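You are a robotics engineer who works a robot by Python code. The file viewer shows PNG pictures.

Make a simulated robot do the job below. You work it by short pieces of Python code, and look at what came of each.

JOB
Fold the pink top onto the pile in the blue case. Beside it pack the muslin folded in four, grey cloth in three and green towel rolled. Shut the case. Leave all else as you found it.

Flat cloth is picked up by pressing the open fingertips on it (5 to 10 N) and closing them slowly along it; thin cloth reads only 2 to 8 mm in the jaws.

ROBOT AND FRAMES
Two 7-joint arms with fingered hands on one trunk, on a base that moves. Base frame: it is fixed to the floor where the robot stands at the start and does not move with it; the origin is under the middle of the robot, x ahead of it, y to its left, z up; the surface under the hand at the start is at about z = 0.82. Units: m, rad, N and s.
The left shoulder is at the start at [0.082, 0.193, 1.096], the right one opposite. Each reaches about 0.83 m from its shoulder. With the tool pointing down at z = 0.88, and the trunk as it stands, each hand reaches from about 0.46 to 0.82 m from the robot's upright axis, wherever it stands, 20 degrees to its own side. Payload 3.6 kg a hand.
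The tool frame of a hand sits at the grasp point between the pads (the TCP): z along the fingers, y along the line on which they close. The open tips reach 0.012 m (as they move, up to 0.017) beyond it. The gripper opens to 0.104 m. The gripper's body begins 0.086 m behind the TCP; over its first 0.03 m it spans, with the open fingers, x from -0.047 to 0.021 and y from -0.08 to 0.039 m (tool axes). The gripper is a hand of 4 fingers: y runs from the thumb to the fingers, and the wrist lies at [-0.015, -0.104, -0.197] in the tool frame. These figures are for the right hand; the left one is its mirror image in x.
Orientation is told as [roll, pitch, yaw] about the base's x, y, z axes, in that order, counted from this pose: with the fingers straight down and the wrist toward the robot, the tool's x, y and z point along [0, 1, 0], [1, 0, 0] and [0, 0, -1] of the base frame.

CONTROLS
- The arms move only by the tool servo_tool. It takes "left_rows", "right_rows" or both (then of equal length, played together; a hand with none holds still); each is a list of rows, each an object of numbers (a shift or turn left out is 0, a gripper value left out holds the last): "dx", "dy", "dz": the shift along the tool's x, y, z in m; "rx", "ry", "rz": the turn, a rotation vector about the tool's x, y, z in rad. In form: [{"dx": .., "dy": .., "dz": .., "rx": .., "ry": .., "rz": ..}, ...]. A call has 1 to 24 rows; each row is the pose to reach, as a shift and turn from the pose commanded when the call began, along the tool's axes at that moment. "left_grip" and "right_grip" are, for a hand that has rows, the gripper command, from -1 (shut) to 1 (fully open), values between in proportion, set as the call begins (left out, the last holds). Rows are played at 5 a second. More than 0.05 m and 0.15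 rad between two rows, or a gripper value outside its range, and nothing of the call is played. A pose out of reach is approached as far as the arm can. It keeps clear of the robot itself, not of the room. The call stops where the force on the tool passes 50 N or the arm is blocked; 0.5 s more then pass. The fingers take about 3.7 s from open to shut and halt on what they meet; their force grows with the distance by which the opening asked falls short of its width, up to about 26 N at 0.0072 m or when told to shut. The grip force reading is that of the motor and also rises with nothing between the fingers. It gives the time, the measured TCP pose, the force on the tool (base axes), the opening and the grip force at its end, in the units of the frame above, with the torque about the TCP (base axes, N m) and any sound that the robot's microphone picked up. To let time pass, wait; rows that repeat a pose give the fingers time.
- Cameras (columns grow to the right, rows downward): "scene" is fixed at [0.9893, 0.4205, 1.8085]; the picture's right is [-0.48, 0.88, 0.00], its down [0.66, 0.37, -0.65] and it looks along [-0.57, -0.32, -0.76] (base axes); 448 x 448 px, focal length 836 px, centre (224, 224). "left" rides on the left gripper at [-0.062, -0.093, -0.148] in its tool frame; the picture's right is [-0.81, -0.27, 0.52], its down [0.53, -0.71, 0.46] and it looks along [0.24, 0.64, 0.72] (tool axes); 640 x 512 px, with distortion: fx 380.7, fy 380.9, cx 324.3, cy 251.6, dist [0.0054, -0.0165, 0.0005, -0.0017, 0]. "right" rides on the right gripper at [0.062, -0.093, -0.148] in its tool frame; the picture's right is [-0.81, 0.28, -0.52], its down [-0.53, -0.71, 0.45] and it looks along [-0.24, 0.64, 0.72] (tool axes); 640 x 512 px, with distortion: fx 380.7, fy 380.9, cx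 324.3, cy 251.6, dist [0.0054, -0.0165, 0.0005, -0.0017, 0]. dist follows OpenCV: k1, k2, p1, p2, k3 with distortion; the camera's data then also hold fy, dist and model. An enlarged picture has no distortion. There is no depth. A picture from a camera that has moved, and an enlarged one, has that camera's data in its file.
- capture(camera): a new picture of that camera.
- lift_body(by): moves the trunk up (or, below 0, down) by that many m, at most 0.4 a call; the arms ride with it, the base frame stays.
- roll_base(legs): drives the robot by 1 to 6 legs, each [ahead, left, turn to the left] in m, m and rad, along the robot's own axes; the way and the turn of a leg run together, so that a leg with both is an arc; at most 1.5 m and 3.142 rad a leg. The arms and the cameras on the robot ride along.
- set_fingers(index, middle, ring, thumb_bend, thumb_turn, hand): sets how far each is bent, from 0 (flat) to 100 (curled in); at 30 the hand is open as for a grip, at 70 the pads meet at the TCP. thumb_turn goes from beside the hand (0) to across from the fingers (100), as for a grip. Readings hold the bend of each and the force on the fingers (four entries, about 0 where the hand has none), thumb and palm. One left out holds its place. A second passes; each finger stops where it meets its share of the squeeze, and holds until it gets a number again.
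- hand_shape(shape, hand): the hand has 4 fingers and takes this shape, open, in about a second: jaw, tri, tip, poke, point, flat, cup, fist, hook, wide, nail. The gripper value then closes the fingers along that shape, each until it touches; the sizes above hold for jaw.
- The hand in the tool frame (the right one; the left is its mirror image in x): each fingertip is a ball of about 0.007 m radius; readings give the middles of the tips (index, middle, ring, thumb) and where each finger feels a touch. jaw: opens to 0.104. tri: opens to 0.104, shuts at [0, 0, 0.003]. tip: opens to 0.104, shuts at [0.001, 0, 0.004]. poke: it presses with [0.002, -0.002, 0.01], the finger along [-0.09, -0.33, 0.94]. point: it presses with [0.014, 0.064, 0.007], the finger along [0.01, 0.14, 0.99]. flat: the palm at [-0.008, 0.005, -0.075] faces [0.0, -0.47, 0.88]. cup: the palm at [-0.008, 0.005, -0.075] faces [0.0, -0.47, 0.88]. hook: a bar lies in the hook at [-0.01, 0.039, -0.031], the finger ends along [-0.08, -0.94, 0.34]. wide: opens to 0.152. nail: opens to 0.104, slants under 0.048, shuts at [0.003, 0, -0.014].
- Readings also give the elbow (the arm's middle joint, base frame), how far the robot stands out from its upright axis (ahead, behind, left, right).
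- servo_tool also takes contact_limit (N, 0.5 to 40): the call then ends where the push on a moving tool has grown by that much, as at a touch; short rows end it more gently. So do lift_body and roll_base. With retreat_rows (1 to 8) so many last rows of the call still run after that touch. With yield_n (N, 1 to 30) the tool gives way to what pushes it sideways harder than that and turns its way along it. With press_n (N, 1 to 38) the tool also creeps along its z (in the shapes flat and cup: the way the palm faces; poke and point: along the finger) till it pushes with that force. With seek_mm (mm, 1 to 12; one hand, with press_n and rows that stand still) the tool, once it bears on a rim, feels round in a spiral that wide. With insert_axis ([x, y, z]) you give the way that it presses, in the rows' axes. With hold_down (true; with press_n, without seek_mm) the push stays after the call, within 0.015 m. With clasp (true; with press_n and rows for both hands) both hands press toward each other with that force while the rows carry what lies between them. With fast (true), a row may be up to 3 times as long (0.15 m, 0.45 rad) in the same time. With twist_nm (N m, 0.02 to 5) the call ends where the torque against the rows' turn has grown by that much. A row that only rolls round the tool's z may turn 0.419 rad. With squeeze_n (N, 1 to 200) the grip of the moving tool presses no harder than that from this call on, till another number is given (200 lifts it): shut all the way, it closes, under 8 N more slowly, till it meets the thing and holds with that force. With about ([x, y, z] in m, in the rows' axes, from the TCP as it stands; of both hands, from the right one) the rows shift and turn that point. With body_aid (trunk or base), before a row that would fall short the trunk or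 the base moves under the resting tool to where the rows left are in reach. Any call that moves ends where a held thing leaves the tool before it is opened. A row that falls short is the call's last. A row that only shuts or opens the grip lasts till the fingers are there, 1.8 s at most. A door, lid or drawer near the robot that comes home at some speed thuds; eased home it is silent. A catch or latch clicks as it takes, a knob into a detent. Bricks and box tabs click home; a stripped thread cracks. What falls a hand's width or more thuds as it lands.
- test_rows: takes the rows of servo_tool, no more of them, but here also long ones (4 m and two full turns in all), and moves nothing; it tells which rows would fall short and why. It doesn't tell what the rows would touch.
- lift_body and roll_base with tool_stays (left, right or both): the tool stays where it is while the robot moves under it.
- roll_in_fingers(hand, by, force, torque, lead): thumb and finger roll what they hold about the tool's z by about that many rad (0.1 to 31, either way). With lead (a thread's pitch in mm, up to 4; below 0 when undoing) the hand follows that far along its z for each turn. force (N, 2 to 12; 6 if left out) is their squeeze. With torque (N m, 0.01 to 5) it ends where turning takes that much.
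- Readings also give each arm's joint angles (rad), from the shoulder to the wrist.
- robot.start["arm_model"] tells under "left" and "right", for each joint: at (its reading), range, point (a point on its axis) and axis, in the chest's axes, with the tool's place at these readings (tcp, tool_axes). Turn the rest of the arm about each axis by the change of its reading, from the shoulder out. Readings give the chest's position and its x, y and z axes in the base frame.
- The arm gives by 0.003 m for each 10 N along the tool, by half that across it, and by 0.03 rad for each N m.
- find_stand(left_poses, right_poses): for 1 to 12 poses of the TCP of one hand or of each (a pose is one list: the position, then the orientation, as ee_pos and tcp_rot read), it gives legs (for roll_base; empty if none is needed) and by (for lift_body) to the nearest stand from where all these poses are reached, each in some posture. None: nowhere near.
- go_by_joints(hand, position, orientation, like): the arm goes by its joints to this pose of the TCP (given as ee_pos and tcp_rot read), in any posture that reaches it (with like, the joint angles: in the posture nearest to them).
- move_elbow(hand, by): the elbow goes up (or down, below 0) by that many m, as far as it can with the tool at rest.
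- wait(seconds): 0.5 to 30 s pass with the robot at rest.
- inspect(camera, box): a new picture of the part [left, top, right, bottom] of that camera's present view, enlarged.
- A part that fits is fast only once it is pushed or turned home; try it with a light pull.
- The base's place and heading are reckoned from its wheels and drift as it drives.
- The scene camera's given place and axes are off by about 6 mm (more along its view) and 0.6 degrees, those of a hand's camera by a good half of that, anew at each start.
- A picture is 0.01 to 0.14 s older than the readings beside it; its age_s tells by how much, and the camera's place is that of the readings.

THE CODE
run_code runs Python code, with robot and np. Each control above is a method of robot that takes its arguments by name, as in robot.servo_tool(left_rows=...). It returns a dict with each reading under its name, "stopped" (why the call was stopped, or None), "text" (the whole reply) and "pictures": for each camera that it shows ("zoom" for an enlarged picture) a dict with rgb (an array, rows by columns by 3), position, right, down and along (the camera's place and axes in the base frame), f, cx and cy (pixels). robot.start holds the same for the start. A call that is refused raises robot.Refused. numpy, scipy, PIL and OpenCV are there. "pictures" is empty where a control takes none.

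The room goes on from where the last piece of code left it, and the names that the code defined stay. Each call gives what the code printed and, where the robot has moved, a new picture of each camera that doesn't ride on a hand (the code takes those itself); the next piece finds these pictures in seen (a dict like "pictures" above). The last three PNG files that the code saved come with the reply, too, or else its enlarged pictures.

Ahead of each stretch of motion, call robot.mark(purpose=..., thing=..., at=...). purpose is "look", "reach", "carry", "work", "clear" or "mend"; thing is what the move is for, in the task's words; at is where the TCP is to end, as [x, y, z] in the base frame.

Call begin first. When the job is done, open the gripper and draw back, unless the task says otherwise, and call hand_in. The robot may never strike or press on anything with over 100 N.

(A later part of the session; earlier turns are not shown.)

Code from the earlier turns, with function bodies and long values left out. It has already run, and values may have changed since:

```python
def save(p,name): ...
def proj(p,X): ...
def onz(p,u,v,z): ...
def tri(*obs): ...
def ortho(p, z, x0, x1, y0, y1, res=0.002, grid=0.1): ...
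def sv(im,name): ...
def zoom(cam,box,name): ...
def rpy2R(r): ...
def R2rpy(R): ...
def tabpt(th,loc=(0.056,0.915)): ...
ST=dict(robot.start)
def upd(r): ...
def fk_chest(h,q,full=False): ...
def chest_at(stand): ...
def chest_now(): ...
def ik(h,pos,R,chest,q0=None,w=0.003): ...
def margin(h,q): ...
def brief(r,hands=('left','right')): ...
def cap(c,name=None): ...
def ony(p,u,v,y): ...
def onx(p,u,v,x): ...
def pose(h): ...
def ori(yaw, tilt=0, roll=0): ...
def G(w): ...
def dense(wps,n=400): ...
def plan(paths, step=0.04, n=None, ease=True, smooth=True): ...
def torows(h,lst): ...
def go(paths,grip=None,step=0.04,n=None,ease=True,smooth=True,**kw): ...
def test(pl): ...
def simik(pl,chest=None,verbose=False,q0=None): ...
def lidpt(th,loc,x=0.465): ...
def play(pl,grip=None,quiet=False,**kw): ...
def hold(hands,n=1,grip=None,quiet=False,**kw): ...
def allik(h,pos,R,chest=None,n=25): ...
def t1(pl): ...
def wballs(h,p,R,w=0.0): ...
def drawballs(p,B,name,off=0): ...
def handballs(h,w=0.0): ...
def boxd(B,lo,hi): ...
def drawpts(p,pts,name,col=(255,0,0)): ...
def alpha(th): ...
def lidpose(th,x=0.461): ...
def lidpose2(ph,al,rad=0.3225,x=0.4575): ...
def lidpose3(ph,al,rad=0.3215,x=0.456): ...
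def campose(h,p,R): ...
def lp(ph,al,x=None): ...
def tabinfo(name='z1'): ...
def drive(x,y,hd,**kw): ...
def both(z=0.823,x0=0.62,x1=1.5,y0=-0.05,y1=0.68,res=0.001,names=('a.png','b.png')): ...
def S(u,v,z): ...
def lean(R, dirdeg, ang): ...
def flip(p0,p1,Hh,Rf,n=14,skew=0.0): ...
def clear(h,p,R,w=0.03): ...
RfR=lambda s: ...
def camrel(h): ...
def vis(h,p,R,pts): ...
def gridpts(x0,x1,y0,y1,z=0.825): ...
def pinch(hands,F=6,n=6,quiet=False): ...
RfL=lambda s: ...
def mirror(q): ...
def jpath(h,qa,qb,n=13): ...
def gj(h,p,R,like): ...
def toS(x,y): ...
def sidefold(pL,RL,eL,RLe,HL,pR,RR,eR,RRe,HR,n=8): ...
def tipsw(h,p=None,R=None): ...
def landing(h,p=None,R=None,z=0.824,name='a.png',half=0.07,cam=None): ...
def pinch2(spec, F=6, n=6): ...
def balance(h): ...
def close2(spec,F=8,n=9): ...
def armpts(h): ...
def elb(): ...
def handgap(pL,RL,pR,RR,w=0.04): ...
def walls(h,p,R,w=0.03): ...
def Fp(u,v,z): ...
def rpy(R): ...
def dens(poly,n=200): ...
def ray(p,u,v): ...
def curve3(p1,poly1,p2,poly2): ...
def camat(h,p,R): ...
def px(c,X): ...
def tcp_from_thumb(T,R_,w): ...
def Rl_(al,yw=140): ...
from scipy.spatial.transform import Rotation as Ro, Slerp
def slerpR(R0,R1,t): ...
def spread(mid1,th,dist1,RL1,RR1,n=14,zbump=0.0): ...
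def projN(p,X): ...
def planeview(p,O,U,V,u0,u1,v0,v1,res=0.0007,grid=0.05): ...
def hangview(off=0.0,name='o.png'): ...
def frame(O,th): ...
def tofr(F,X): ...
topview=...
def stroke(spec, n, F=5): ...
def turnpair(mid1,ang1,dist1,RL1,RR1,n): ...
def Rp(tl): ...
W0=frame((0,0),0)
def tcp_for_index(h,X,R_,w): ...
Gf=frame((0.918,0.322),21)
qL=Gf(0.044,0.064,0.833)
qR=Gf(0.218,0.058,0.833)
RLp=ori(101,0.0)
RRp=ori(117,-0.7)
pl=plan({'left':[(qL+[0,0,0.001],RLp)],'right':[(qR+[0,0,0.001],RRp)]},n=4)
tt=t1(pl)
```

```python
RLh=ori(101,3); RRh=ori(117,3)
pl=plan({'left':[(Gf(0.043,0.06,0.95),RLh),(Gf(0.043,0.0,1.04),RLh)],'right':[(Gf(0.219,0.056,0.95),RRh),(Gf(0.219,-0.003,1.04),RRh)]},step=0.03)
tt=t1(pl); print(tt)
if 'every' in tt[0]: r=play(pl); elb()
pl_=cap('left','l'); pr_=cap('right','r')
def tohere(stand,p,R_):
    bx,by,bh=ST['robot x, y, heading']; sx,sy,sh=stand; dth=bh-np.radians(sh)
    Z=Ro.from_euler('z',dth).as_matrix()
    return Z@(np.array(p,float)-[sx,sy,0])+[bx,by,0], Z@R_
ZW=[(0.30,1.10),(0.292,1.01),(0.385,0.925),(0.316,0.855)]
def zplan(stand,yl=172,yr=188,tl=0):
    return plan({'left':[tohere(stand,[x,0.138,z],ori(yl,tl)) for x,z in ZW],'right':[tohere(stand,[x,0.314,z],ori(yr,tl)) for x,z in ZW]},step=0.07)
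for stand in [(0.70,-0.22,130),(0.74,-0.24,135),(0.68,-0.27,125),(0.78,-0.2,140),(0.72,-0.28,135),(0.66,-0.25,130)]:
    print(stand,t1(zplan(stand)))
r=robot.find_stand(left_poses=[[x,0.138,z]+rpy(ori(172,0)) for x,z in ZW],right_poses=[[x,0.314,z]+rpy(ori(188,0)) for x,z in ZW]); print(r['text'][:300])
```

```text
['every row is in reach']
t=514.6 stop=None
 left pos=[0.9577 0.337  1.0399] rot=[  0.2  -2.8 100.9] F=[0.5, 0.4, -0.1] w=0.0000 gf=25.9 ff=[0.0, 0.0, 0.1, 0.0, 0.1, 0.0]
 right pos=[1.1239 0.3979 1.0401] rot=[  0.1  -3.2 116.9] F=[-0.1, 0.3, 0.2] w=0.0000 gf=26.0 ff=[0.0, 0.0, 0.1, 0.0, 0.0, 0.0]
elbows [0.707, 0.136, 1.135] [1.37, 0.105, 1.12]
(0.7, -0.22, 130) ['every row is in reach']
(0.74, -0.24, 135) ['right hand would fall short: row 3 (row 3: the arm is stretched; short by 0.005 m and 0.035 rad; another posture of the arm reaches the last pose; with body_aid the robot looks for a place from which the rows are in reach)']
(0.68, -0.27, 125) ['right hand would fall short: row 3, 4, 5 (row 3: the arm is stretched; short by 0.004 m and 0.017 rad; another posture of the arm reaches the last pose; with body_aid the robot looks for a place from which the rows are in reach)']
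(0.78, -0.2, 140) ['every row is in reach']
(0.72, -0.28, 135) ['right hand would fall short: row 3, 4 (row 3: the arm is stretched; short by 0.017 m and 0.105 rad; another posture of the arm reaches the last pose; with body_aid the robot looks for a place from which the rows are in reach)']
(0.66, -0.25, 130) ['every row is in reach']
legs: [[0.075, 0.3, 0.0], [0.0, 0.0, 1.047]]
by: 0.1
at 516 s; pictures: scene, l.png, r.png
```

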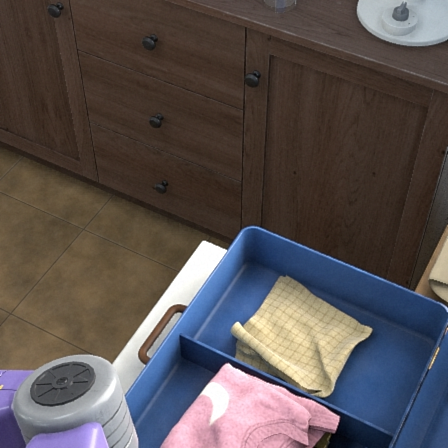

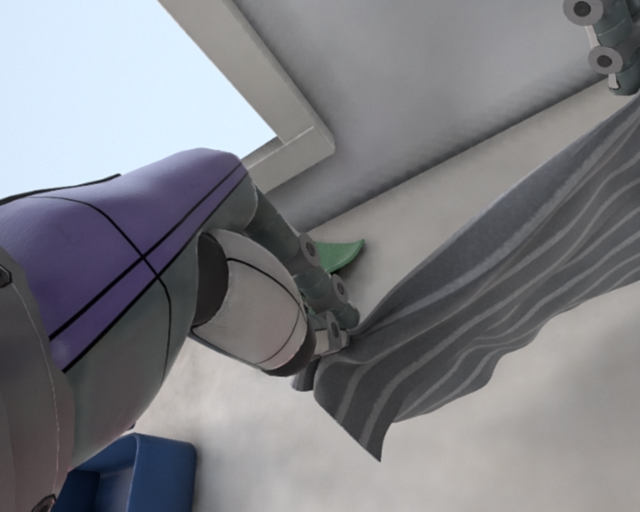

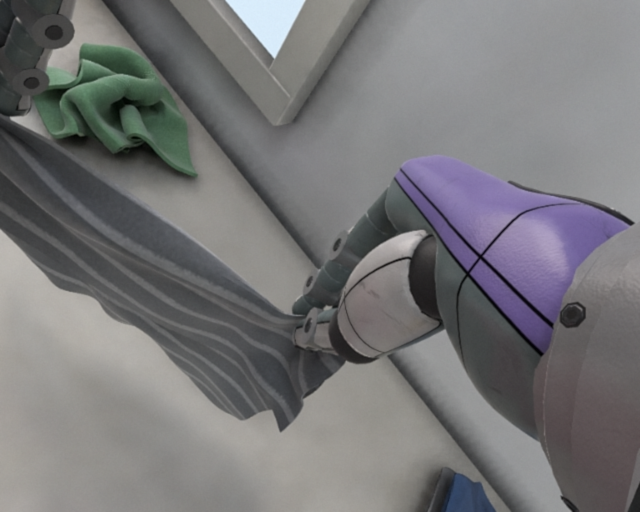

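```python
stand=(0.68,-0.23,130)
def fromhere(stand,X):
    bx,by,bh=ST['robot x, y, heading']; sx,sy,sh=stand
    Z=Ro.from_euler('z',np.radians(sh)-bh).as_matrix(); return Z@(np.array(X,float)-[bx,by,0])+[sx,sy,0], Z
cLp,cLR=tohere(stand,[0.35,0.128,1.115],ori(170,4)); cRp,cRR=tohere(stand,[0.35,0.304,1.115],ori(186,4))
print(cLp,cRp)
d_=cRp-cLp
pl=turnpair((cLp+cRp)/2,np.degrees(np.arctan2(d_[1],d_[0])),0.177,cLR,cRR,7)
print(t1(pl)); simik(pl)
simik(zplan(stand),verbose=True)
for sd in [(1.0,-0.24,100),(1.0,-0.24,110),(1.0,-0.24,120),(1.0,-0.24,130),(0.9,-0.24,130),(0.8,-0.235,130),stand]:
    X,Z=fromhere(sd,cRp); print(sd,np.round(X,3),clear('right',X,Z@cRR,0.0))
for x,z in ZW: print(walls('left',[x,0.138,z],ori(172,0),0.0),walls('right',[x,0.314,z],ori(188,0),0.0))
print(walls('left',[0.316,0.138,0.855],ori(172,0),0.03),walls('right',[0.316,0.314,0.855],ori(188,0),0.03))
```

```text
[0.9809 0.246  1.115 ] [1.094  0.3808 1.115 ]
["left hand would fall short: row 6, 7 (row 6: the arm would meet the robot's body; short by 0.006 m and 0.035 rad; the last pose is in reach with the trunk moved by 0.05 m; with body_aid the robot looks for a place from which the rows are in reach)"]
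left max err 0.001 at 6/7 q end [ 2.94  0.24 -1.62  1.64  1.65 -1.98  1.94] elbow [0.77 0.08 1.26]
right max err 0.000 at 3/7 q end [ 2.49  0.51 -1.2   1.13  1.8  -1.46 -0.26] elbow [1.33 0.12 1.15]
[0.956 0.319 1.071] [ 2.52  0.39 -1.3   1.67  1.21 -1.92  1.44] 0.0 0.0 [0.72 0.13 1.16]
[0.953 0.297 1.095] [ 2.67  0.36 -1.41  1.63  1.36 -1.98  1.63] 0.0 0.0 [0.73 0.12 1.2 ]
[0.95  0.286 1.1  ] [ 2.8   0.33 -1.56  1.58  1.51 -1.98  1.8 ] 0.0 0.0 [0.74 0.1  1.23]
[0.945 0.289 1.058] [ 2.74  0.35 -1.6   1.66  1.5  -1.96  1.92] 0.0 0.0 [0.73 0.11 1.21]
[0.946 0.288 0.997] [ 2.64  0.37 -1.65  1.78  1.44 -1.9   2.03] 0.0 0.0 [0.73 0.12 1.18]
[0.984 0.256 0.961] [ 2.6   0.27 -1.66  1.86  1.45 -1.9   2.22] 0.0 0.0 [0.76 0.14 1.17]
[1.014 0.232 0.919] [ 2.53  0.18 -1.69  1.9   1.44 -1.89  2.38] 0.0 0.0 [0.79 0.15 1.15]
[0.984 0.257 0.873] [ 2.46  0.26 -1.79  1.92  1.31 -1.81  2.34] 0.0 0.0 [0.76 0.15 1.13]
[0.961 0.275 0.855] [ 2.43  0.32 -1.83  1.91  1.25 -1.75  2.29] 0.0 0.0 [0.74 0.15 1.12]
left max err 0.000 at 1/9 q end [ 2.43  0.32 -1.83  1.91  1.25 -1.75  2.29] elbow [0.74 0.15 1.12]
[1.105 0.404 1.071] [ 2.47  0.57 -1.32  1.3   1.57 -1.34  0.19] 0.0 0.0 [1.34 0.12 1.13]
[1.08  0.413 1.095] [ 2.49  0.43 -1.27  1.06  1.67 -1.41 -0.08] 0.0 0.0 [1.3  0.13 1.15]
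[1.065 0.419 1.1  ] [ 2.5   0.3  -1.23  0.81  1.74 -1.48 -0.36] 0.0 0.0 [1.26 0.14 1.15]
[1.058 0.424 1.058] [ 2.42  0.32 -1.23  0.87  1.74 -1.44 -0.4 ] 0.0 0.0 [1.27 0.15 1.13]
[1.059 0.423 0.997] [ 2.3   0.4  -1.25  1.05  1.71 -1.33 -0.36] 0.0 0.0 [1.29 0.15 1.09]
[1.097 0.391 0.961] [ 2.21  0.61 -1.26  1.33  1.7  -1.28 -0.29] 0.0 0.0 [1.35 0.12 1.07]
[1.127 0.366 0.919] [ 2.12  0.75 -1.27  1.51  1.68 -1.21 -0.28] 0.0 0.0 [1.39 0.1  1.04]
[1.097 0.392 0.873] [ 2.06  0.64 -1.31  1.4   1.62 -1.12 -0.31] 0.0 0.0 [1.36 0.12 1.03]
[1.074 0.41  0.855] [ 2.05  0.55 -1.32  1.28  1.61 -1.09 -0.34] 0.0 0.0 [1.34 0.13 1.02]
right max err 0.000 at 2/9 q end [ 2.05  0.55 -1.32  1.28  1.61 -1.09 -0.34] elbow [1.34 0.13 1.02]
(1.0, -0.24, 100) [0.981 0.387 1.115] [0.367 0.285 0.477]
(1.0, -0.24, 110) [0.873 0.375 1.115] [0.285 0.182 0.558]
(1.0, -0.24, 120) [0.768 0.343 1.115] [0.223 0.087 0.635]
(1.0, -0.24, 130) [0.67  0.294 1.115] [0.199 0.092 0.713]
(0.9, -0.24, 130) [0.57  0.294 1.115] [0.198 0.091 0.8  ]
(0.8, -0.235, 130) [0.47  0.299 1.115] [0.198 0.086 0.888]
(0.68, -0.23, 130) [0.35  0.304 1.115] [0.198 0.081 0.997]
{'L': 0.185, 'R': 0.379, 'F': 0.189, 'B': 0.288, 'D': 0.25, 'lid': 0.233} {'L': 0.185, 'R': 0.379, 'F': 0.288, 'B': 0.189, 'D': 0.25, 'lid': 0.069}
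{'L': 0.095, 'R': 0.336, 'F': 0.102, 'B': 0.24, 'D': 0.189, 'lid': 0.217} {'L': 0.095, 'R': 0.336, 'F': 0.24, 'B': 0.102, 'D': 0.189, 'lid': 0.052}
{'L': 0.088, 'R': 0.211, 'F': 0.03, 'B': 0.214, 'D': 0.064, 'lid': 0.202} {'L': 0.088, 'R': 0.211, 'F': 0.214, 'B': 0.03, 'D': 0.064, 'lid': 0.037}
{'L': 0.003, 'R': 0.224, 'F': 0.018, 'B': 0.19, 'D': 0.096, 'lid': 0.19} {'L': 0.003, 'R': 0.224, 'F': 0.19, 'B': 0.018, 'D': 0.096, 'lid': 0.025}
{'L': -0.005, 'R': 0.224, 'F': 0.018, 'B': 0.19, 'D': 0.092, 'lid': 0.19} {'L': -0.005, 'R': 0.224, 'F': 0.19, 'B': 0.018, 'D': 0.092, 'lid': 0.025}
at 518 s; pictures: scene
```

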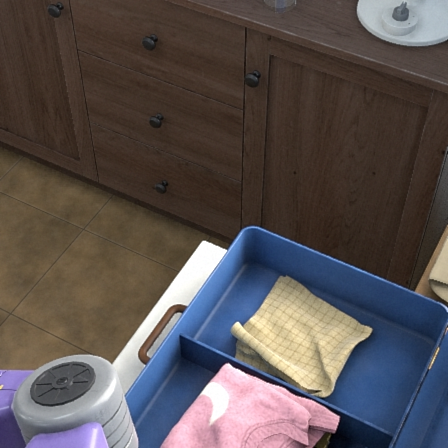

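```python
stand=(0.69,-0.23,132)
ZW=[(0.31,1.10),(0.298,1.01),(0.39,0.925),(0.322,0.856)]
for tl in [8,14]:
    print(tl,t1(zplan(stand,170,186,tl)))
    print(walls('left',[0.322,0.138,0.856],ori(170,tl),0.03),walls('right',[0.322,0.314,0.856],ori(186,tl),0.03))
cLp,cLR=tohere(stand,[0.335,0.128,1.115],ori(168,14)); cRp,cRR=tohere(stand,[0.335,0.304,1.115],ori(186,14))
d_=cRp-cLp
pl=turnpair((cLp+cRp)/2,np.degrees(np.arctan2(d_[1],d_[0])),0.177,cLR,cRR,7)
print(t1(pl))
for sd in [(1.0,-0.24,110),(1.0,-0.24,116),(1.0,-0.24,122),(1.0,-0.24,132)]:
    X,Z=fromhere(sd,cRp); print(sd,np.round(X,3),clear('right',X,Z@cRR,0.0))
```

```text
8 ['every row is in reach']
{'L': 0.005, 'R': 0.193, 'F': 0.02, 'B': 0.19, 'D': 0.076, 'lid': 0.195} {'L': 0.007, 'R': 0.194, 'F': 0.183, 'B': 0.018, 'D': 0.076, 'lid': 0.023}
14 ['every row is in reach']
{'L': 0.01, 'R': 0.173, 'F': 0.019, 'B': 0.187, 'D': 0.068, 'lid': 0.195} {'L': 0.011, 'R': 0.171, 'F': 0.178, 'B': 0.018, 'D': 0.068, 'lid': 0.018}
["left hand would fall short: row 6, 7 (row 6: the arm would meet the robot's body; short by 0.015 m and 0.07 rad; the last pose is in reach with the trunk moved by 0.05 m; with body_aid the robot looks for a place from which the rows are in reach)"]
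(1.0, -0.24, 110) [0.871 0.388 1.115] [0.285 0.183 0.522]
(1.0, -0.24, 116) [0.806 0.371 1.115] [0.243 0.124 0.568]
(1.0, -0.24, 122) [0.743 0.348 1.115] [0.214 0.071 0.616]
(1.0, -0.24, 132) [0.645 0.294 1.115] [0.197 0.092 0.698]
at 518 s; pictures: scene
```

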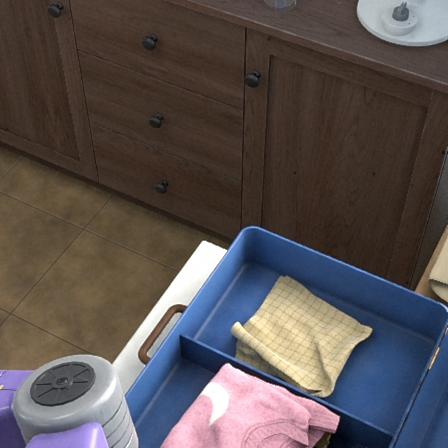

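```python
cLp,cLR=tohere(stand,[0.315,0.136,1.102],ori(168,8)); cRp,cRR=tohere(stand,[0.315,0.312,1.102],ori(186,10))
d_=cRp-cLp
pl=turnpair((cLp+cRp)/2,np.degrees(np.arctan2(d_[1],d_[0])),0.177,cLR,cRR,6)
tt=t1(pl); print(tt)
for sd in [(1.0,-0.27,116),(1.0,-0.27,122),(1.0,-0.27,132),(0.85,-0.26,132),stand]:
    X,Z=fromhere(sd,cRp); print(sd,np.round(X,3),clear('right',X,Z@cRR,0.0))
def legs_to(pts):
    bx,by,bh=ST['robot x, y, heading']; L=[]
    for x,y,hd in pts:
        th_=np.radians(hd)-bh; d=np.array([x-bx,y-by]); c,s=np.cos(bh),np.sin(bh); dl=np.array([c*d[0]+s*d[1],-s*d[0]+c*d[1]])
        if abs(th_)>1e-4:
            A=np.array([[np.sin(th_),-(1-np.cos(th_))],[1-np.cos(th_),np.sin(th_)]])/th_; dl=np.linalg.solve(A,dl)
        L.append([float(dl[0]),float(dl[1]),float(th_)]); bx,by,bh=x,y,np.radians(hd)
    return L
print(legs_to([(1.0,-0.27,132),(0.69,-0.245,132)]))
if 'every' in tt[0]:
    robot.mark(purpose='carry',thing='grey cloth',at=[0.315,0.136,1.10])
    r=play(pl)
    r=upd(robot.roll_base(legs=legs_to([(1.0,-0.275,132),(0.685,-0.24,132)]))); print(ST['robot x, y, heading'],r['stopped']); elb()
    print(pose('left')[0],pose('right')[0])
    pl_=cap('left','l'); pr_=cap('right','r')
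```

```text
['every row is in reach']
(1.0, -0.27, 116) [0.789 0.354 1.102] [0.223 0.108 0.587]
(1.0, -0.27, 122) [0.725 0.329 1.102] [0.196 0.067 0.638]
(1.0, -0.27, 132) [0.625 0.272 1.102] [0.185 0.11  0.723]
(0.85, -0.26, 132) [0.475 0.282 1.102] [0.185 0.097 0.855]
(0.69, -0.23, 132) [0.315 0.312 1.102] [0.185 0.068 1.001]
[[-0.026904601042215908, 0.014384341589411103, 0.7328346126325151], [0.22600910860818096, 0.2136466307390208, 0.0]]
t=519.3 stop=None
 left pos=[0.9695 0.2825 1.103 ] rot=[  0.   -8.2 126. ] F=[0.0, 0.7, -0.2] w=0.0000 gf=26.2 ff=[0.0, 0.0, 0.1, 0.1, 0.0, 0.1]
 right pos=[1.0875 0.4133 1.1016] rot=[  0.1  -9.8 144.1] F=[0.2, -0.2, 0.7] w=0.0000 gf=26.0 ff=[0.1, 0.1, 0.1, 0.1, 0.0, 0.0]
[0.7047, -0.24, 2.313] None
elbows [0.285, -0.155, 1.227] [0.688, 0.245, 1.131]
[0.3202 0.1189 1.1019] [0.3179 0.2953 1.1017]
at 525 s; pictures: scene, l.png, r.png
```

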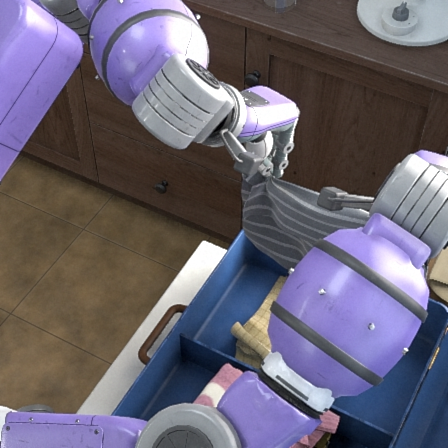

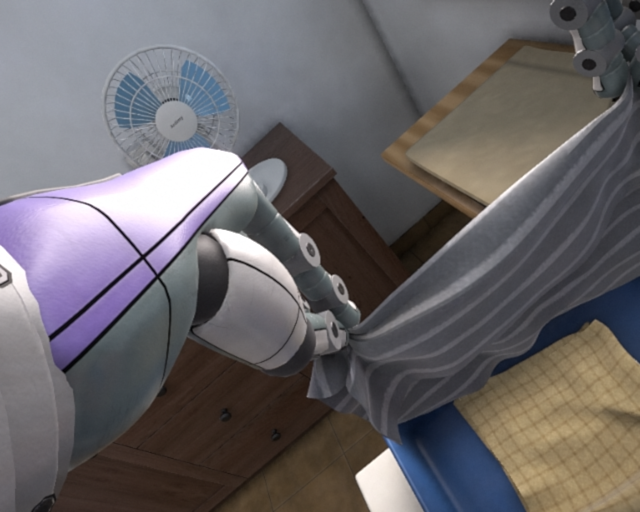

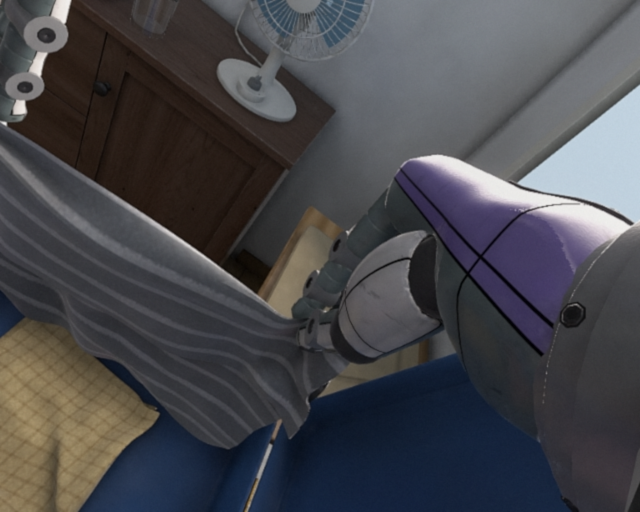

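```python
print('muslin BL (0.300,0.284)',tri((pl_,596,321),(pr_,158,410)))
print('muslin FL (0.275,0.127)',tri((pl_,453,402),(pr_,24,320)))
print('front rim outer',[np.round(onz(pl_,u,v,0.904),3) for u,v in [(386,440),(420,508)]])
print('hinge',[np.round(onz(pr_,u,v,0.905),3) for u,v in [(279,422),(246,510)]])
print('table corner',np.round(onz(pl_,356,476,0.82),3))
print('left rim',[np.round(onz(pl_,u,v,0.904),3) for u,v in [(560,318),(636,280)]])
zl=zoom('left',[290,280,640,512],'a'); zr=zoom('right',[0,250,340,512],'b')
```

```text
muslin BL (0.300,0.284) (array([0.2985, 0.2677, 0.8625]), [array([-3.2, -3.2]), array([-2.9,  3.6])])
muslin FL (0.275,0.127) (array([0.2744, 0.1218, 0.8337]), [array([4.1, 4.2]), array([ 4.1, -5.1])])
front rim outer [array([0.29 , 0.06 , 0.904]), array([0.346, 0.058, 0.904])]
hinge [array([0.265, 0.363, 0.905]), array([0.339, 0.365, 0.905])]
table corner [ 0.261 -0.014  0.82 ]
left rim [array([0.299, 0.239, 0.904]), array([0.313, 0.3  , 0.904])]
Traceback (most recent call last):
  File "code230", line 8, in <module>
    zl=zoom('left',[290,280,640,512],'a'); zr=zoom('right',[0,250,340,512],'b')
  File "code3", line 4, in zoom
    r=robot.inspect(camera=cam,box=box); p=r['pictures']['zoom']; Z[name]=p; save(p,name+'.png'); return p
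                                                                  ~^^^^^^
IndexError: only integers, slices (`:`), ellipsis (`...`), numpy.newaxis (`None`) and integer or boolean arrays are valid indices
at 526 s; pictures: 901_zoom.png
```

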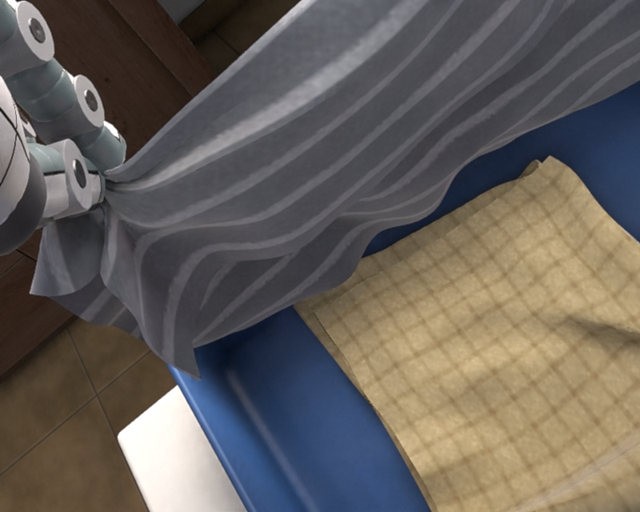

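```python
Z={}
print(np.round(onz(pl_,596,321,0.835),3),np.round(onz(pr_,158,410,0.835),3),np.round(onz(pl_,453,402,0.83),3),np.round(onz(pr_,24,320,0.83),3))
topview(W0,u0=0.22,u1=0.50,v0=0.02,v1=0.42,z=0.832,res=0.0006)
hangview(0.0,'a.png')
print(np.round(pl_['position'],3),np.round(pr_['position'],3))
```

```text
[0.292 0.275 0.835] [0.284 0.27  0.835] [0.267 0.121 0.83 ] [0.279 0.122 0.83 ]
[0.443 0.158 1.235] [0.441 0.248 1.231]
at 526 s; pictures: o.png, a.png
```

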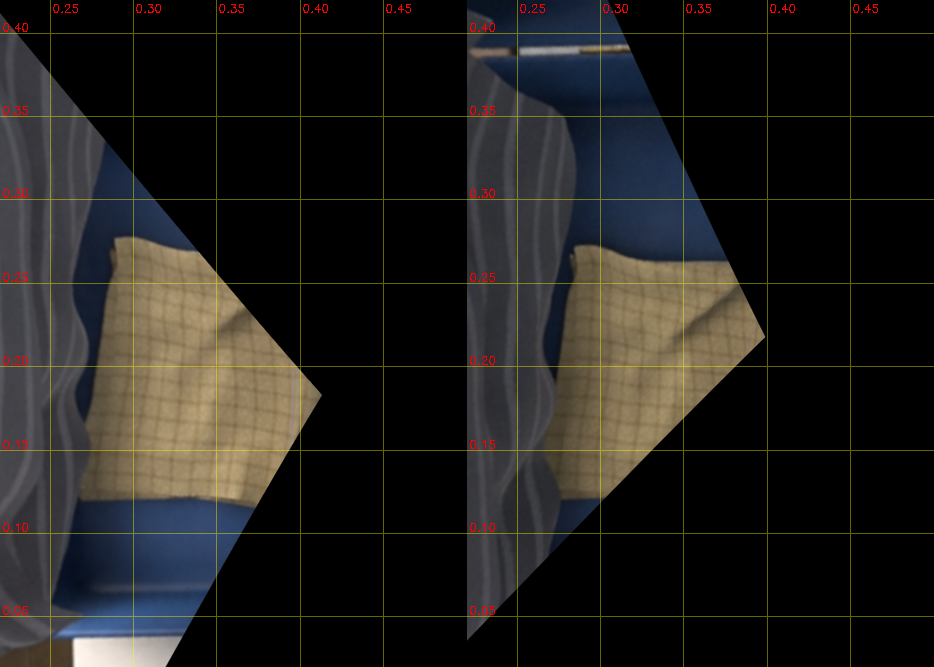

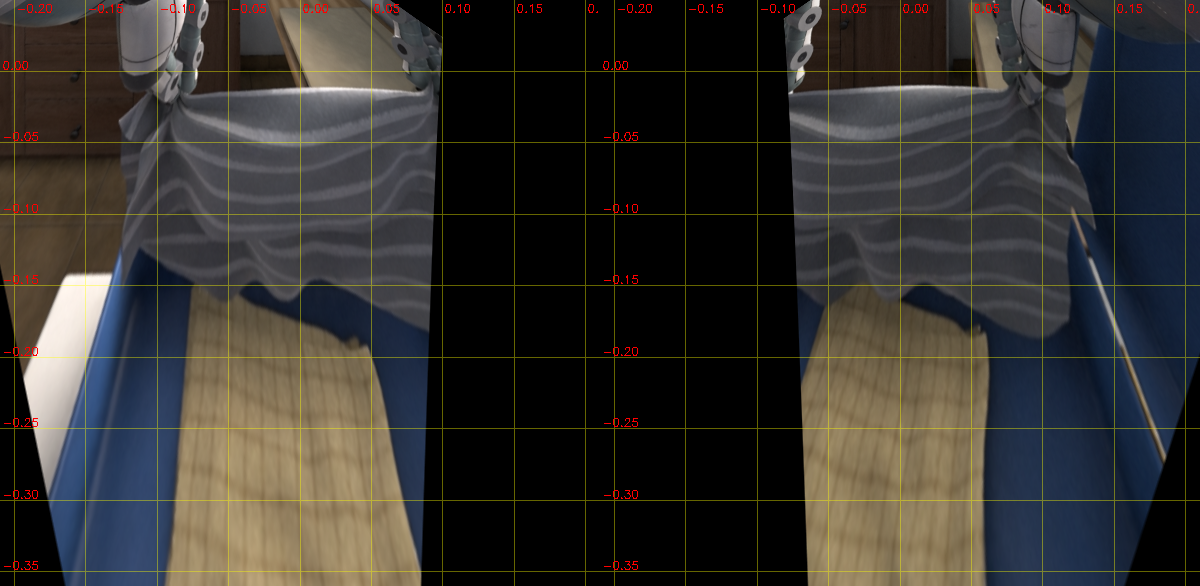

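```python
CO=np.array([-0.007,-0.014,0])
def wl(h,p,R_,w=0.0): return walls(h,np.array(p)-CO,R_,w)
yl_,yr_=0.1235,0.3005
RLz=ori(170,8); RRz=ori(186,9)
wp=[(0.312,1.04),(0.314,0.995),(0.35,0.955),(0.392,0.917)]
pl=plan({'left':[(np.array([x,yl_,z]),RLz) for x,z in wp],'right':[(np.array([x,yr_,z]),RRz) for x,z in wp]},step=0.02)
tt=t1(pl); print(tt); simik(pl)
print(wl('left',pl['left'][-1][0],RLz),wl('right',pl['right'][-1][0],RRz))
if 'every' in tt[0]:
    robot.mark(purpose='work',thing='grey cloth',at=[0.315,yl_,0.855])
    r=play(pl); elb()
    pl_=cap('left','l'); pr_=cap('right','r')
```

```text
['every row is in reach']
left max err 0.000 at 7/12 q end [ 2.52  0.1  -1.72  1.91  1.32 -1.94  2.36] elbow [ 0.29 -0.09  1.15]
right max err 0.000 at 6/12 q end [ 2.06  0.9  -1.25  1.63  1.69 -1.01 -0.25] elbow [0.8  0.27 1.03]
{'L': 0.102, 'R': 0.17, 'F': 0.026, 'B': 0.214, 'D': 0.047, 'lid': 0.206} {'L': 0.104, 'R': 0.169, 'F': 0.215, 'B': 0.026, 'D': 0.047, 'lid': 0.032}
t=529.3 stop=None
 left pos=[0.3922 0.1235 0.9169] rot=[  0.   -8.2 169.9] F=[-0.5, 1.0, 0.2] w=0.0000 gf=26.6 ff=[0.1, 0.0, 0.0, 0.0, 0.0, 0.0]
 right pos=[0.3923 0.3004 0.9169] rot=[   0.1   -8.8 -174. ] F=[-0.1, 0.1, 0.9] w=0.0000 gf=25.5 ff=[0.0, 0.0, 0.0, 0.1, 0.0, 0.0]
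elbows [0.302, -0.091, 1.171] [0.799, 0.269, 1.032]
at 530 s; pictures: scene, l.png, r.png
```

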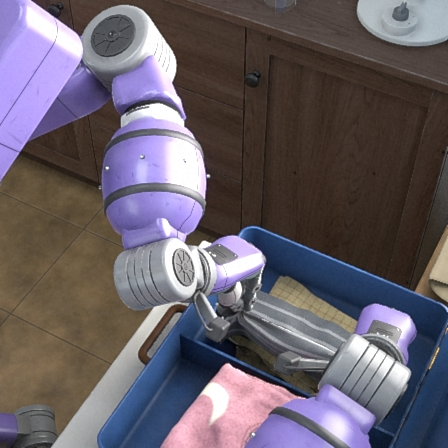

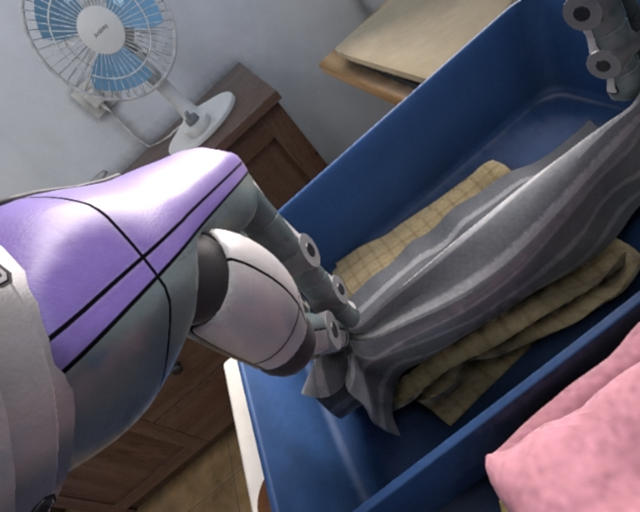

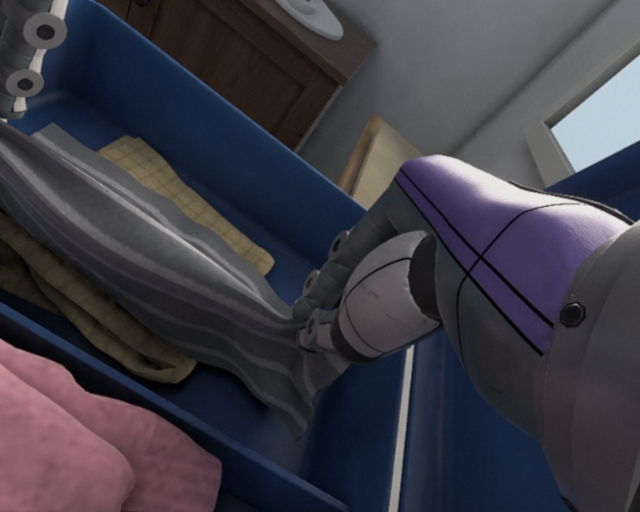

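```python
print('far corner',np.round(onz(pl_,589,122,0.828),3),'near corner',np.round(onz(pr_,53,122,0.828),3))
print('edge L',[np.round(onz(pl_,u,v,0.834),3).tolist() for u,v in [(510,172),(450,212),(400,258),(362,287)]])
print('edge R',[np.round(onz(pr_,u,v,0.834),3).tolist() for u,v in [(100,155),(170,202),(225,240),(262,273)]])
print('P1 corners',np.round(onx(pl_,399,436,0.405),3),np.round(onx(pr_,296,440,0.405),3))
topview(W0,u0=0.22,u1=0.50,v0=0.02,v1=0.42,z=0.832,res=0.0006); s_=zoom('scene',[200,250,400,420],'s')
```

```text
far corner [0.319 0.338 0.828] near corner [0.306 0.089 0.828]
edge L [[0.314, 0.275, 0.834], [0.307, 0.225, 0.834], [0.311, 0.173, 0.834], [0.31, 0.137, 0.834]]
edge R [[0.311, 0.13, 0.834], [0.308, 0.186, 0.834], [0.307, 0.233, 0.834], [0.312, 0.27, 0.834]]
P1 corners [0.405 0.099 0.806] [0.405 0.343 0.832]
at 530 s; pictures: o.png, s.png
```

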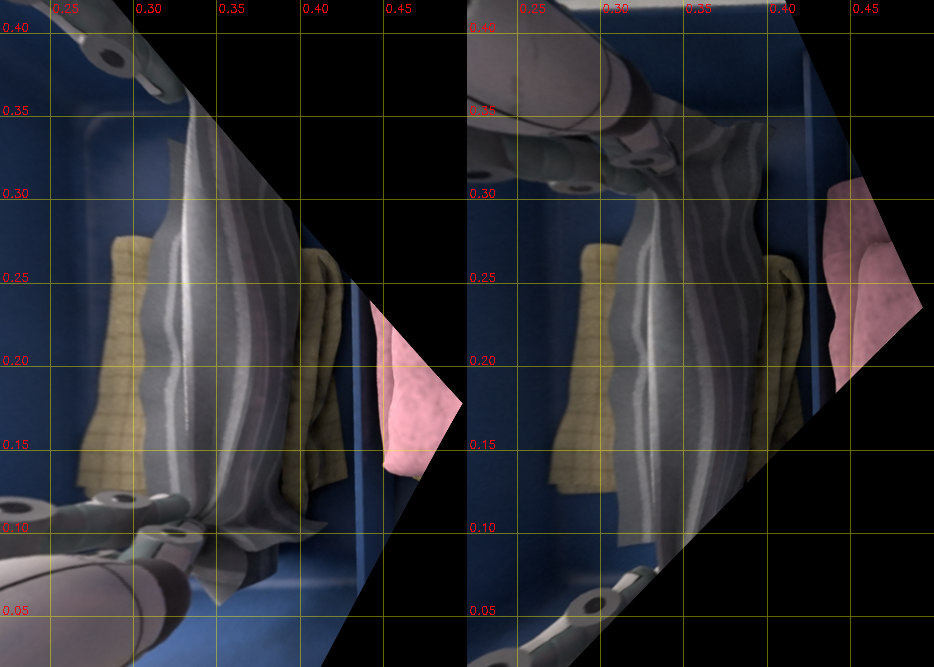

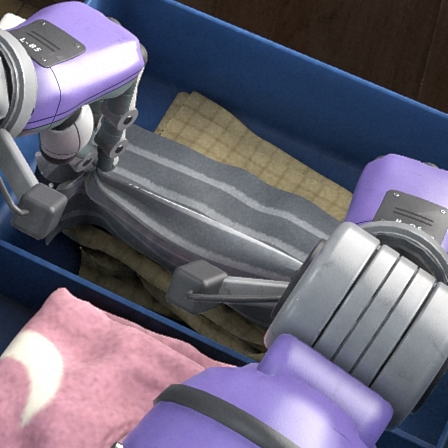

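```python
wpl=[(0.375,0.908),(0.348,0.882),(0.329,0.862),(0.324,0.855)]
wpr=[(0.377,0.906),(0.352,0.879),(0.334,0.858),(0.330,0.851)]
pl=plan({'left':[(np.array([x,yl_,z]),RLz) for x,z in wpl],'right':[(np.array([x,yr_,z]),RRz) for x,z in wpr]},step=0.016)
tt=t1(pl); print(tt)
print(wl('left',pl['left'][-1][0],RLz),wl('right',pl['right'][-1][0],RRz))
if 'every' in tt[0]:
    r=play(pl); elb()
    pl_=cap('left','l'); pr_=cap('right','r'); topview(W0,u0=0.22,u1=0.50,v0=0.02,v1=0.42,z=0.84,res=0.0006)
```

```text
['every row is in reach']
{'L': 0.022, 'R': 0.185, 'F': 0.018, 'B': 0.19, 'D': 0.071, 'lid': 0.195} {'L': 0.031, 'R': 0.175, 'F': 0.18, 'B': 0.015, 'D': 0.062, 'lid': 0.021}
t=531.5 stop=None
 left pos=[0.324  0.1233 0.855 ] rot=[  0.   -8.1 169.9] F=[-0.2, 1.4, 0.7] w=0.0000 gf=26.0 ff=[0.1, 0.1, 0.0, 0.0, 0.0, 0.1]
 right pos=[0.3298 0.3006 0.852 ] rot=[  -0.1   -9.4 -174. ] F=[0.4, -0.3, 1.0] w=0.0000 gf=25.4 ff=[0.1, 0.0, 0.0, 0.0, 0.0, 0.1]
elbows [0.265, -0.112, 1.139] [0.743, 0.264, 1.002]
at 532 s; pictures: scene, l.png, r.png, o.png
```

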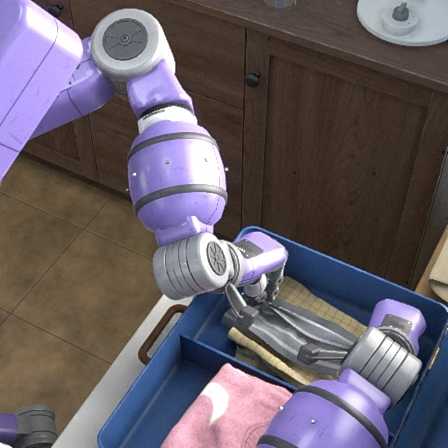

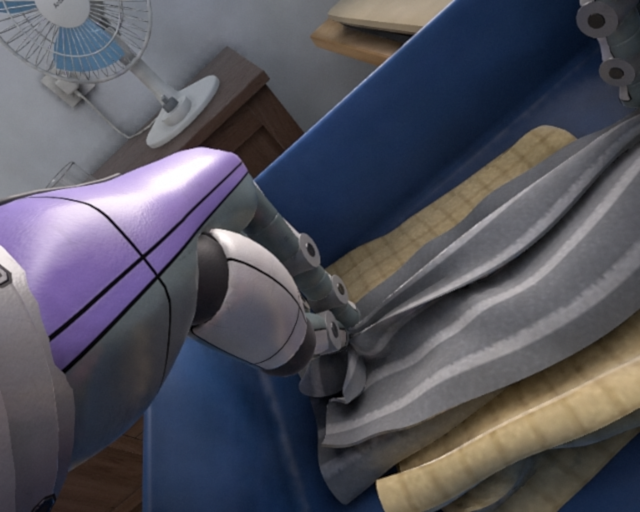

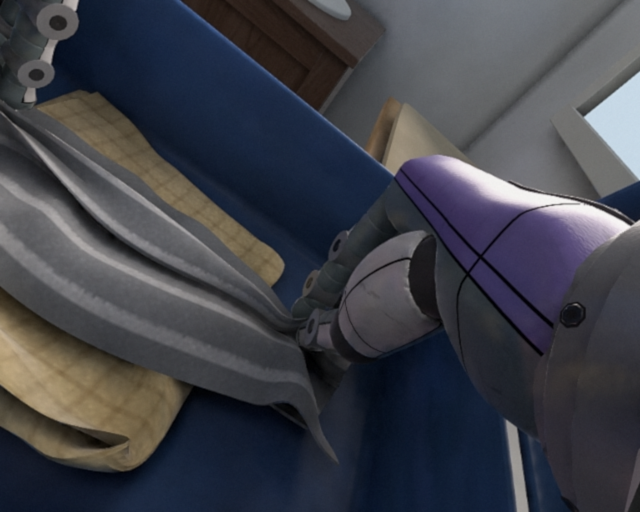

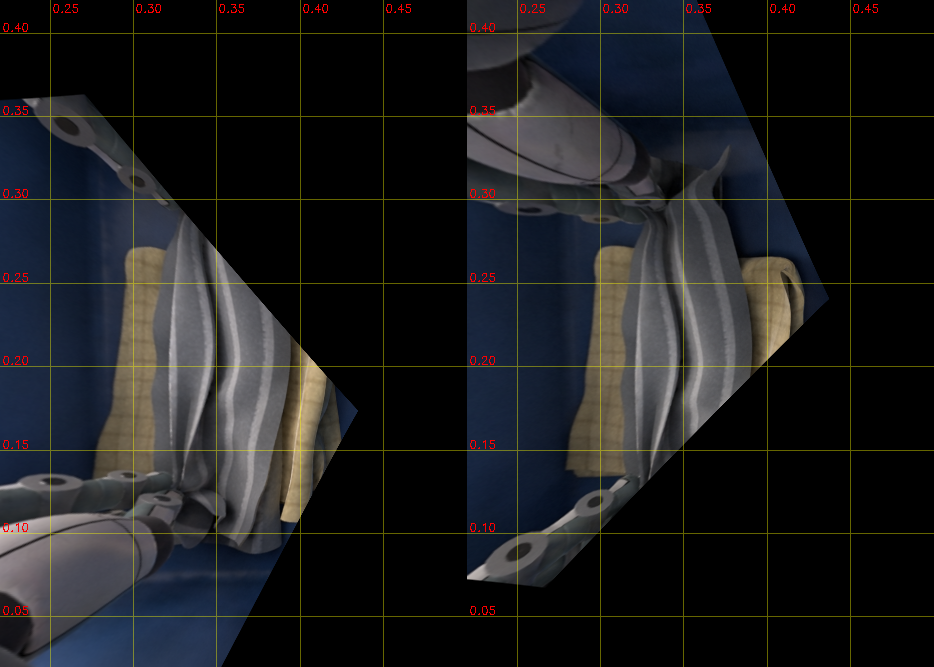

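```python
RLz2=ori(170,15); RRz2=ori(185,14)
eL=np.array([0.313,yl_+0.002,0.857]); eR=np.array([0.315,yr_-0.003,0.854])
print(wl('left',eL,RLz2,0.022),wl('right',eR,RRz2,0.022))
robot.mark(purpose='clear',thing='grey cloth',at=[0.36,yl_,1.0])
pl=plan({'left':[(eL,RLz2)],'right':[(eR,RRz2)]},n=5)
tt=t1(pl); print(tt)
if 'every' in tt[0]: r=play(pl,grip={'left':G(0.022),'right':G(0.022)})
pl=plan({'left':[(eL+[-0.002,0,0.035],RLz2),(np.array([0.33,0.12,0.95]),ori(165,5)),(np.array([0.34,0.10,1.0]),ori(150,0))],'right':[(eR+[-0.002,0,0.035],RRz2),(np.array([0.33,0.295,0.95]),ori(183,5)),(np.array([0.35,0.295,1.0]),ori(180,-2))]},step=0.03)
tt=t1(pl); print(tt)
if 'every' in tt[0]: r=play(pl); elb()
pl_=cap('left','l'); pr_=cap('right','r'); topview(W0,u0=0.22,u1=0.50,v0=0.02,v1=0.42,z=0.84,res=0.0006)
```

```text
{'L': 0.01, 'R': 0.171, 'F': 0.021, 'B': 0.186, 'D': 0.07, 'lid': 0.194} {'L': 0.014, 'R': 0.169, 'F': 0.173, 'B': 0.019, 'D': 0.068, 'lid': 0.023}
['every row is in reach']
t=533.1 stop=None
 left pos=[0.3134 0.1253 0.8566] rot=[  0.  -14.7 170.3] F=[-0.2, -0.4, 0.5] w=0.0218 gf=0.1 ff=[0.0, 0.0, 0.0, 0.1, 0.0, 0.1]
 right pos=[0.3143 0.298  0.8536] rot=[   0.   -13.7 -175.2] F=[0.0, 0.5, 0.7] w=0.0220 gf=0.0 ff=[0.0, 0.1, 0.0, 0.0, 0.0, 0.0]
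['every row is in reach']
t=535.2 stop=None
 left pos=[0.3397 0.1    1.0006] rot=[ -0.1  -0.2 150.1] F=[-0.3, -0.4, 0.1] w=0.0218 gf=0.0 ff=[0.0, 0.1, 0.0, 0.0, 0.0, 0.1]
 right pos=[0.3508 0.2944 1.0002] rot=[  -0.1    1.8 -179.5] F=[0.0, 0.8, 0.7] w=0.0220 gf=0.1 ff=[0.1, 0.1, 0.0, 0.0, 0.0, 0.1]
elbows [0.245, -0.194, 1.202] [0.714, 0.26, 1.097]
at 535 s; pictures: scene, l.png, r.png, o.png
```

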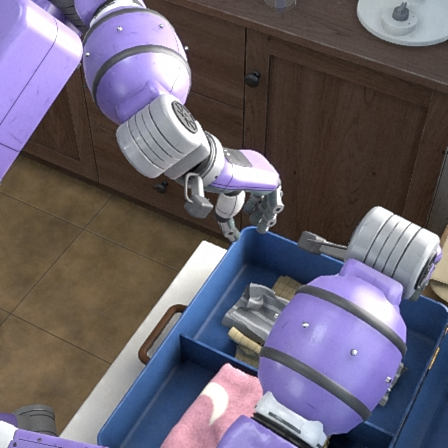

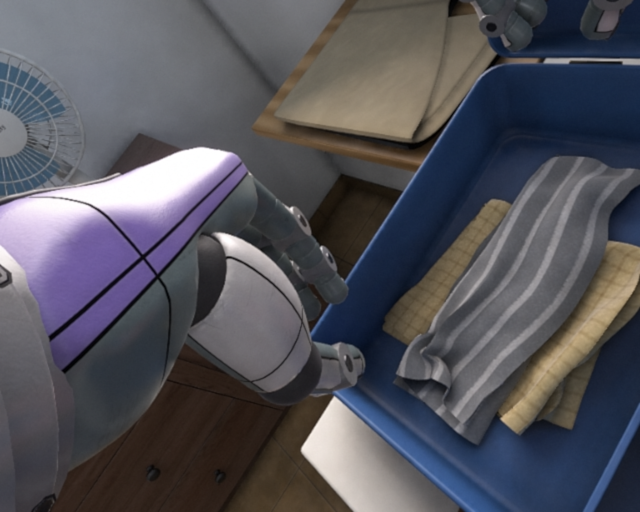

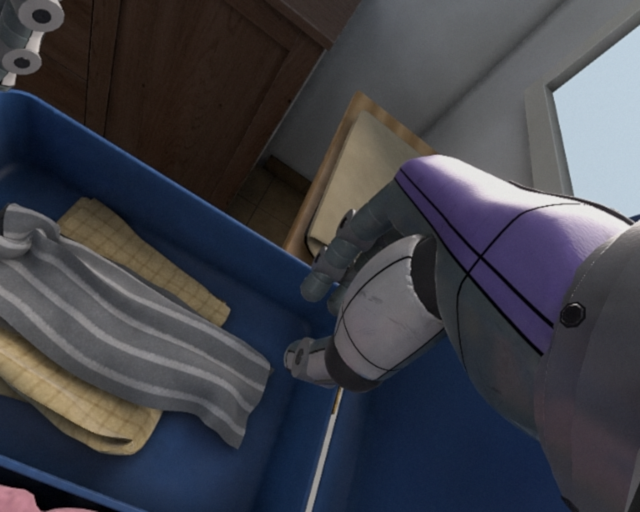

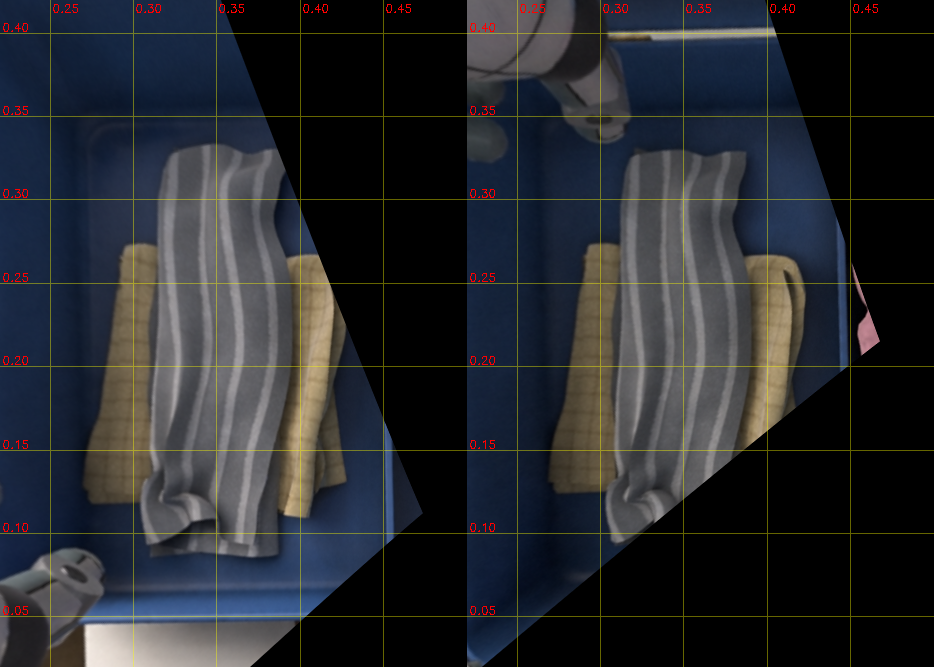

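```python
za=zoom('left',[370,300,560,452],'a'); zb=zoom('right',[0,180,125,280],'b'); s_=zoom('scene',[210,265,310,365],'s')
```

```text
at 535 s; pictures: a.png, b.png, s.png
```

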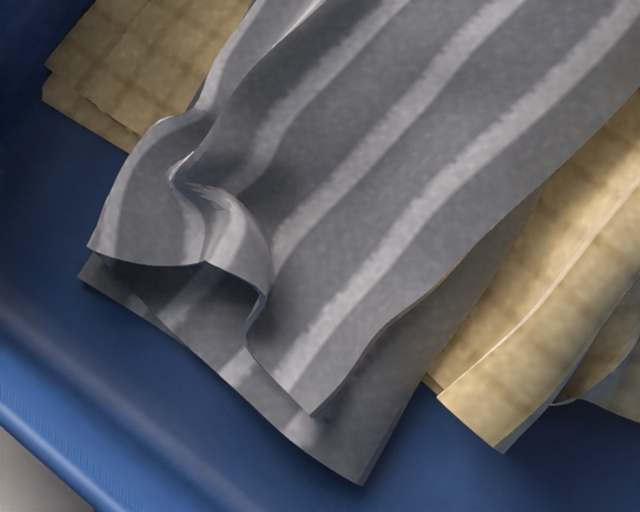

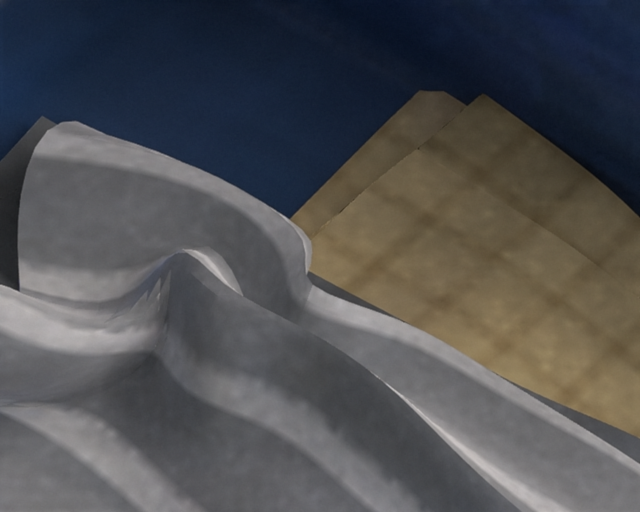

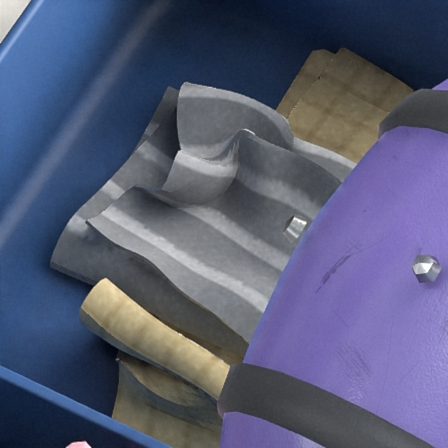

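```python
def sim_legs(legs,n=8):
    bx,by,bh=ST['robot x, y, heading']; out=[]
    for a_,l_,t_ in legs:
        for i in range(n*5):
            dt=1/(n*5); h_=bh+t_*dt/2
            bx+=(a_*np.cos(h_)-l_*np.sin(h_))*dt; by+=(a_*np.sin(h_)+l_*np.cos(h_))*dt; bh+=t_*dt
            if i%5==4: out.append((bx,by,np.degrees(bh)))
    return out
def check_legs(legs):
    worst={}
    for sd in sim_legs(legs):
        for h in ['left','right']:
            p,R_=pose(h); X,Zr=fromhere(sd,p); c=clear(h,X-CO,Zr@R_,0.04)
            E,_=fromhere(sd,ST[h+'_elbow'])
            k=worst.setdefault(h,[9,9,None]); 
            k[0]=min(k[0],c[0]); 
            if c[1]<k[1]: k[1]=c[1]; k[2]=(np.round(X,3),np.round(E,3))
    return worst
legs=legs_to([(0.93,-0.30,120),(0.90,-0.26,90)])
print(legs,check_legs(legs))
legs=legs_to([(0.90,-0.33,112),(0.90,-0.26,90)])
print(legs,check_legs(legs))
```

```text
[[-0.1822615852616116, -0.14664812020777093, -0.2186048976068049], [0.0469359263002486, 0.018839482987739662, -0.5235987755982987]] {'left': [np.float64(0.084), np.float64(0.168), (array([0.746, 0.188, 1.001]), array([ 0.526, -0.029,  1.202]))], 'right': [np.float64(0.082), np.float64(0.038), (array([0.569, 0.306, 1.   ]), array([0.925, 0.222, 1.097]))]}
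[[-0.18157012540826098, -0.1179356775890126, -0.358231237766351], [0.06913784271654172, -0.013439035240356351, -0.3839724354387526]] {'left': [np.float64(0.084), np.float64(0.177), (array([0.787, 0.2  , 1.001]), array([0.543, 0.01 , 1.202]))], 'right': [np.float64(0.082), np.float64(0.03), (array([0.553, 0.313, 1.   ]), array([0.905, 0.214, 1.097]))]}
at 535 s; pictures: none, as the robot has not moved
```

```python
robot.mark(purpose='reach',thing='green towel',at=[0.78,0.36,0.95])
pl=plan({'left':[(np.array([0.30,0.08,1.01]),ori(112,0))],'right':[(np.array([0.43,0.23,1.01]),ori(165,0))]},step=0.04)
tt=t1(pl); print(tt)
if 'every' in tt[0]:
    r=play(pl,grip={'left':G(0.038),'right':G(0.038)})
    legs=legs_to([(0.90,-0.30,115),(0.90,-0.25,90)]); w_=check_legs(legs); print(w_)
    if min(w_['right'][1],w_['left'][1])>0.06:
        r=upd(robot.roll_base(legs=legs)); print(ST['robot x, y, heading'],r['stopped']); elb()
        print(pose('left')[0],pose('right')[0])
pl_=cap('left','l'); pr_=cap('right','r')
```

```text
['every row is in reach']
t=537.0 stop=None
 left pos=[0.2995 0.0803 1.0101] rot=[  0.1   0.2 111.7] F=[-0.1, -0.3, 0.1] w=0.0372 gf=0.1 ff=[0.0, 0.0, 0.0, 0.0, 0.0, 0.0]
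 right pos=[0.43   0.2305 1.0096] rot=[ -0.1   0.3 164.9] F=[0.1, 0.8, 0.3] w=0.0354 gf=0.0 ff=[0.0, 0.0, 0.0, 0.0, 0.0, 0.0]
{'left': [np.float64(0.093), np.float64(0.127), (array([0.734, 0.221, 1.01 ]), array([ 0.455, -0.022,  1.146]))], 'right': [np.float64(0.092), np.float64(0.091), (array([0.605, 0.244, 1.01 ]), array([0.976, 0.222, 1.104]))]}
[0.8873, -0.2503, 1.561] None
elbows [0.5, 0.07, 1.146] [1.307, 0.052, 1.104]
[0.8158 0.2605 1.0102] [1.0137 0.2805 1.0097]
at 540 s; pictures: scene, l.png, r.png
```

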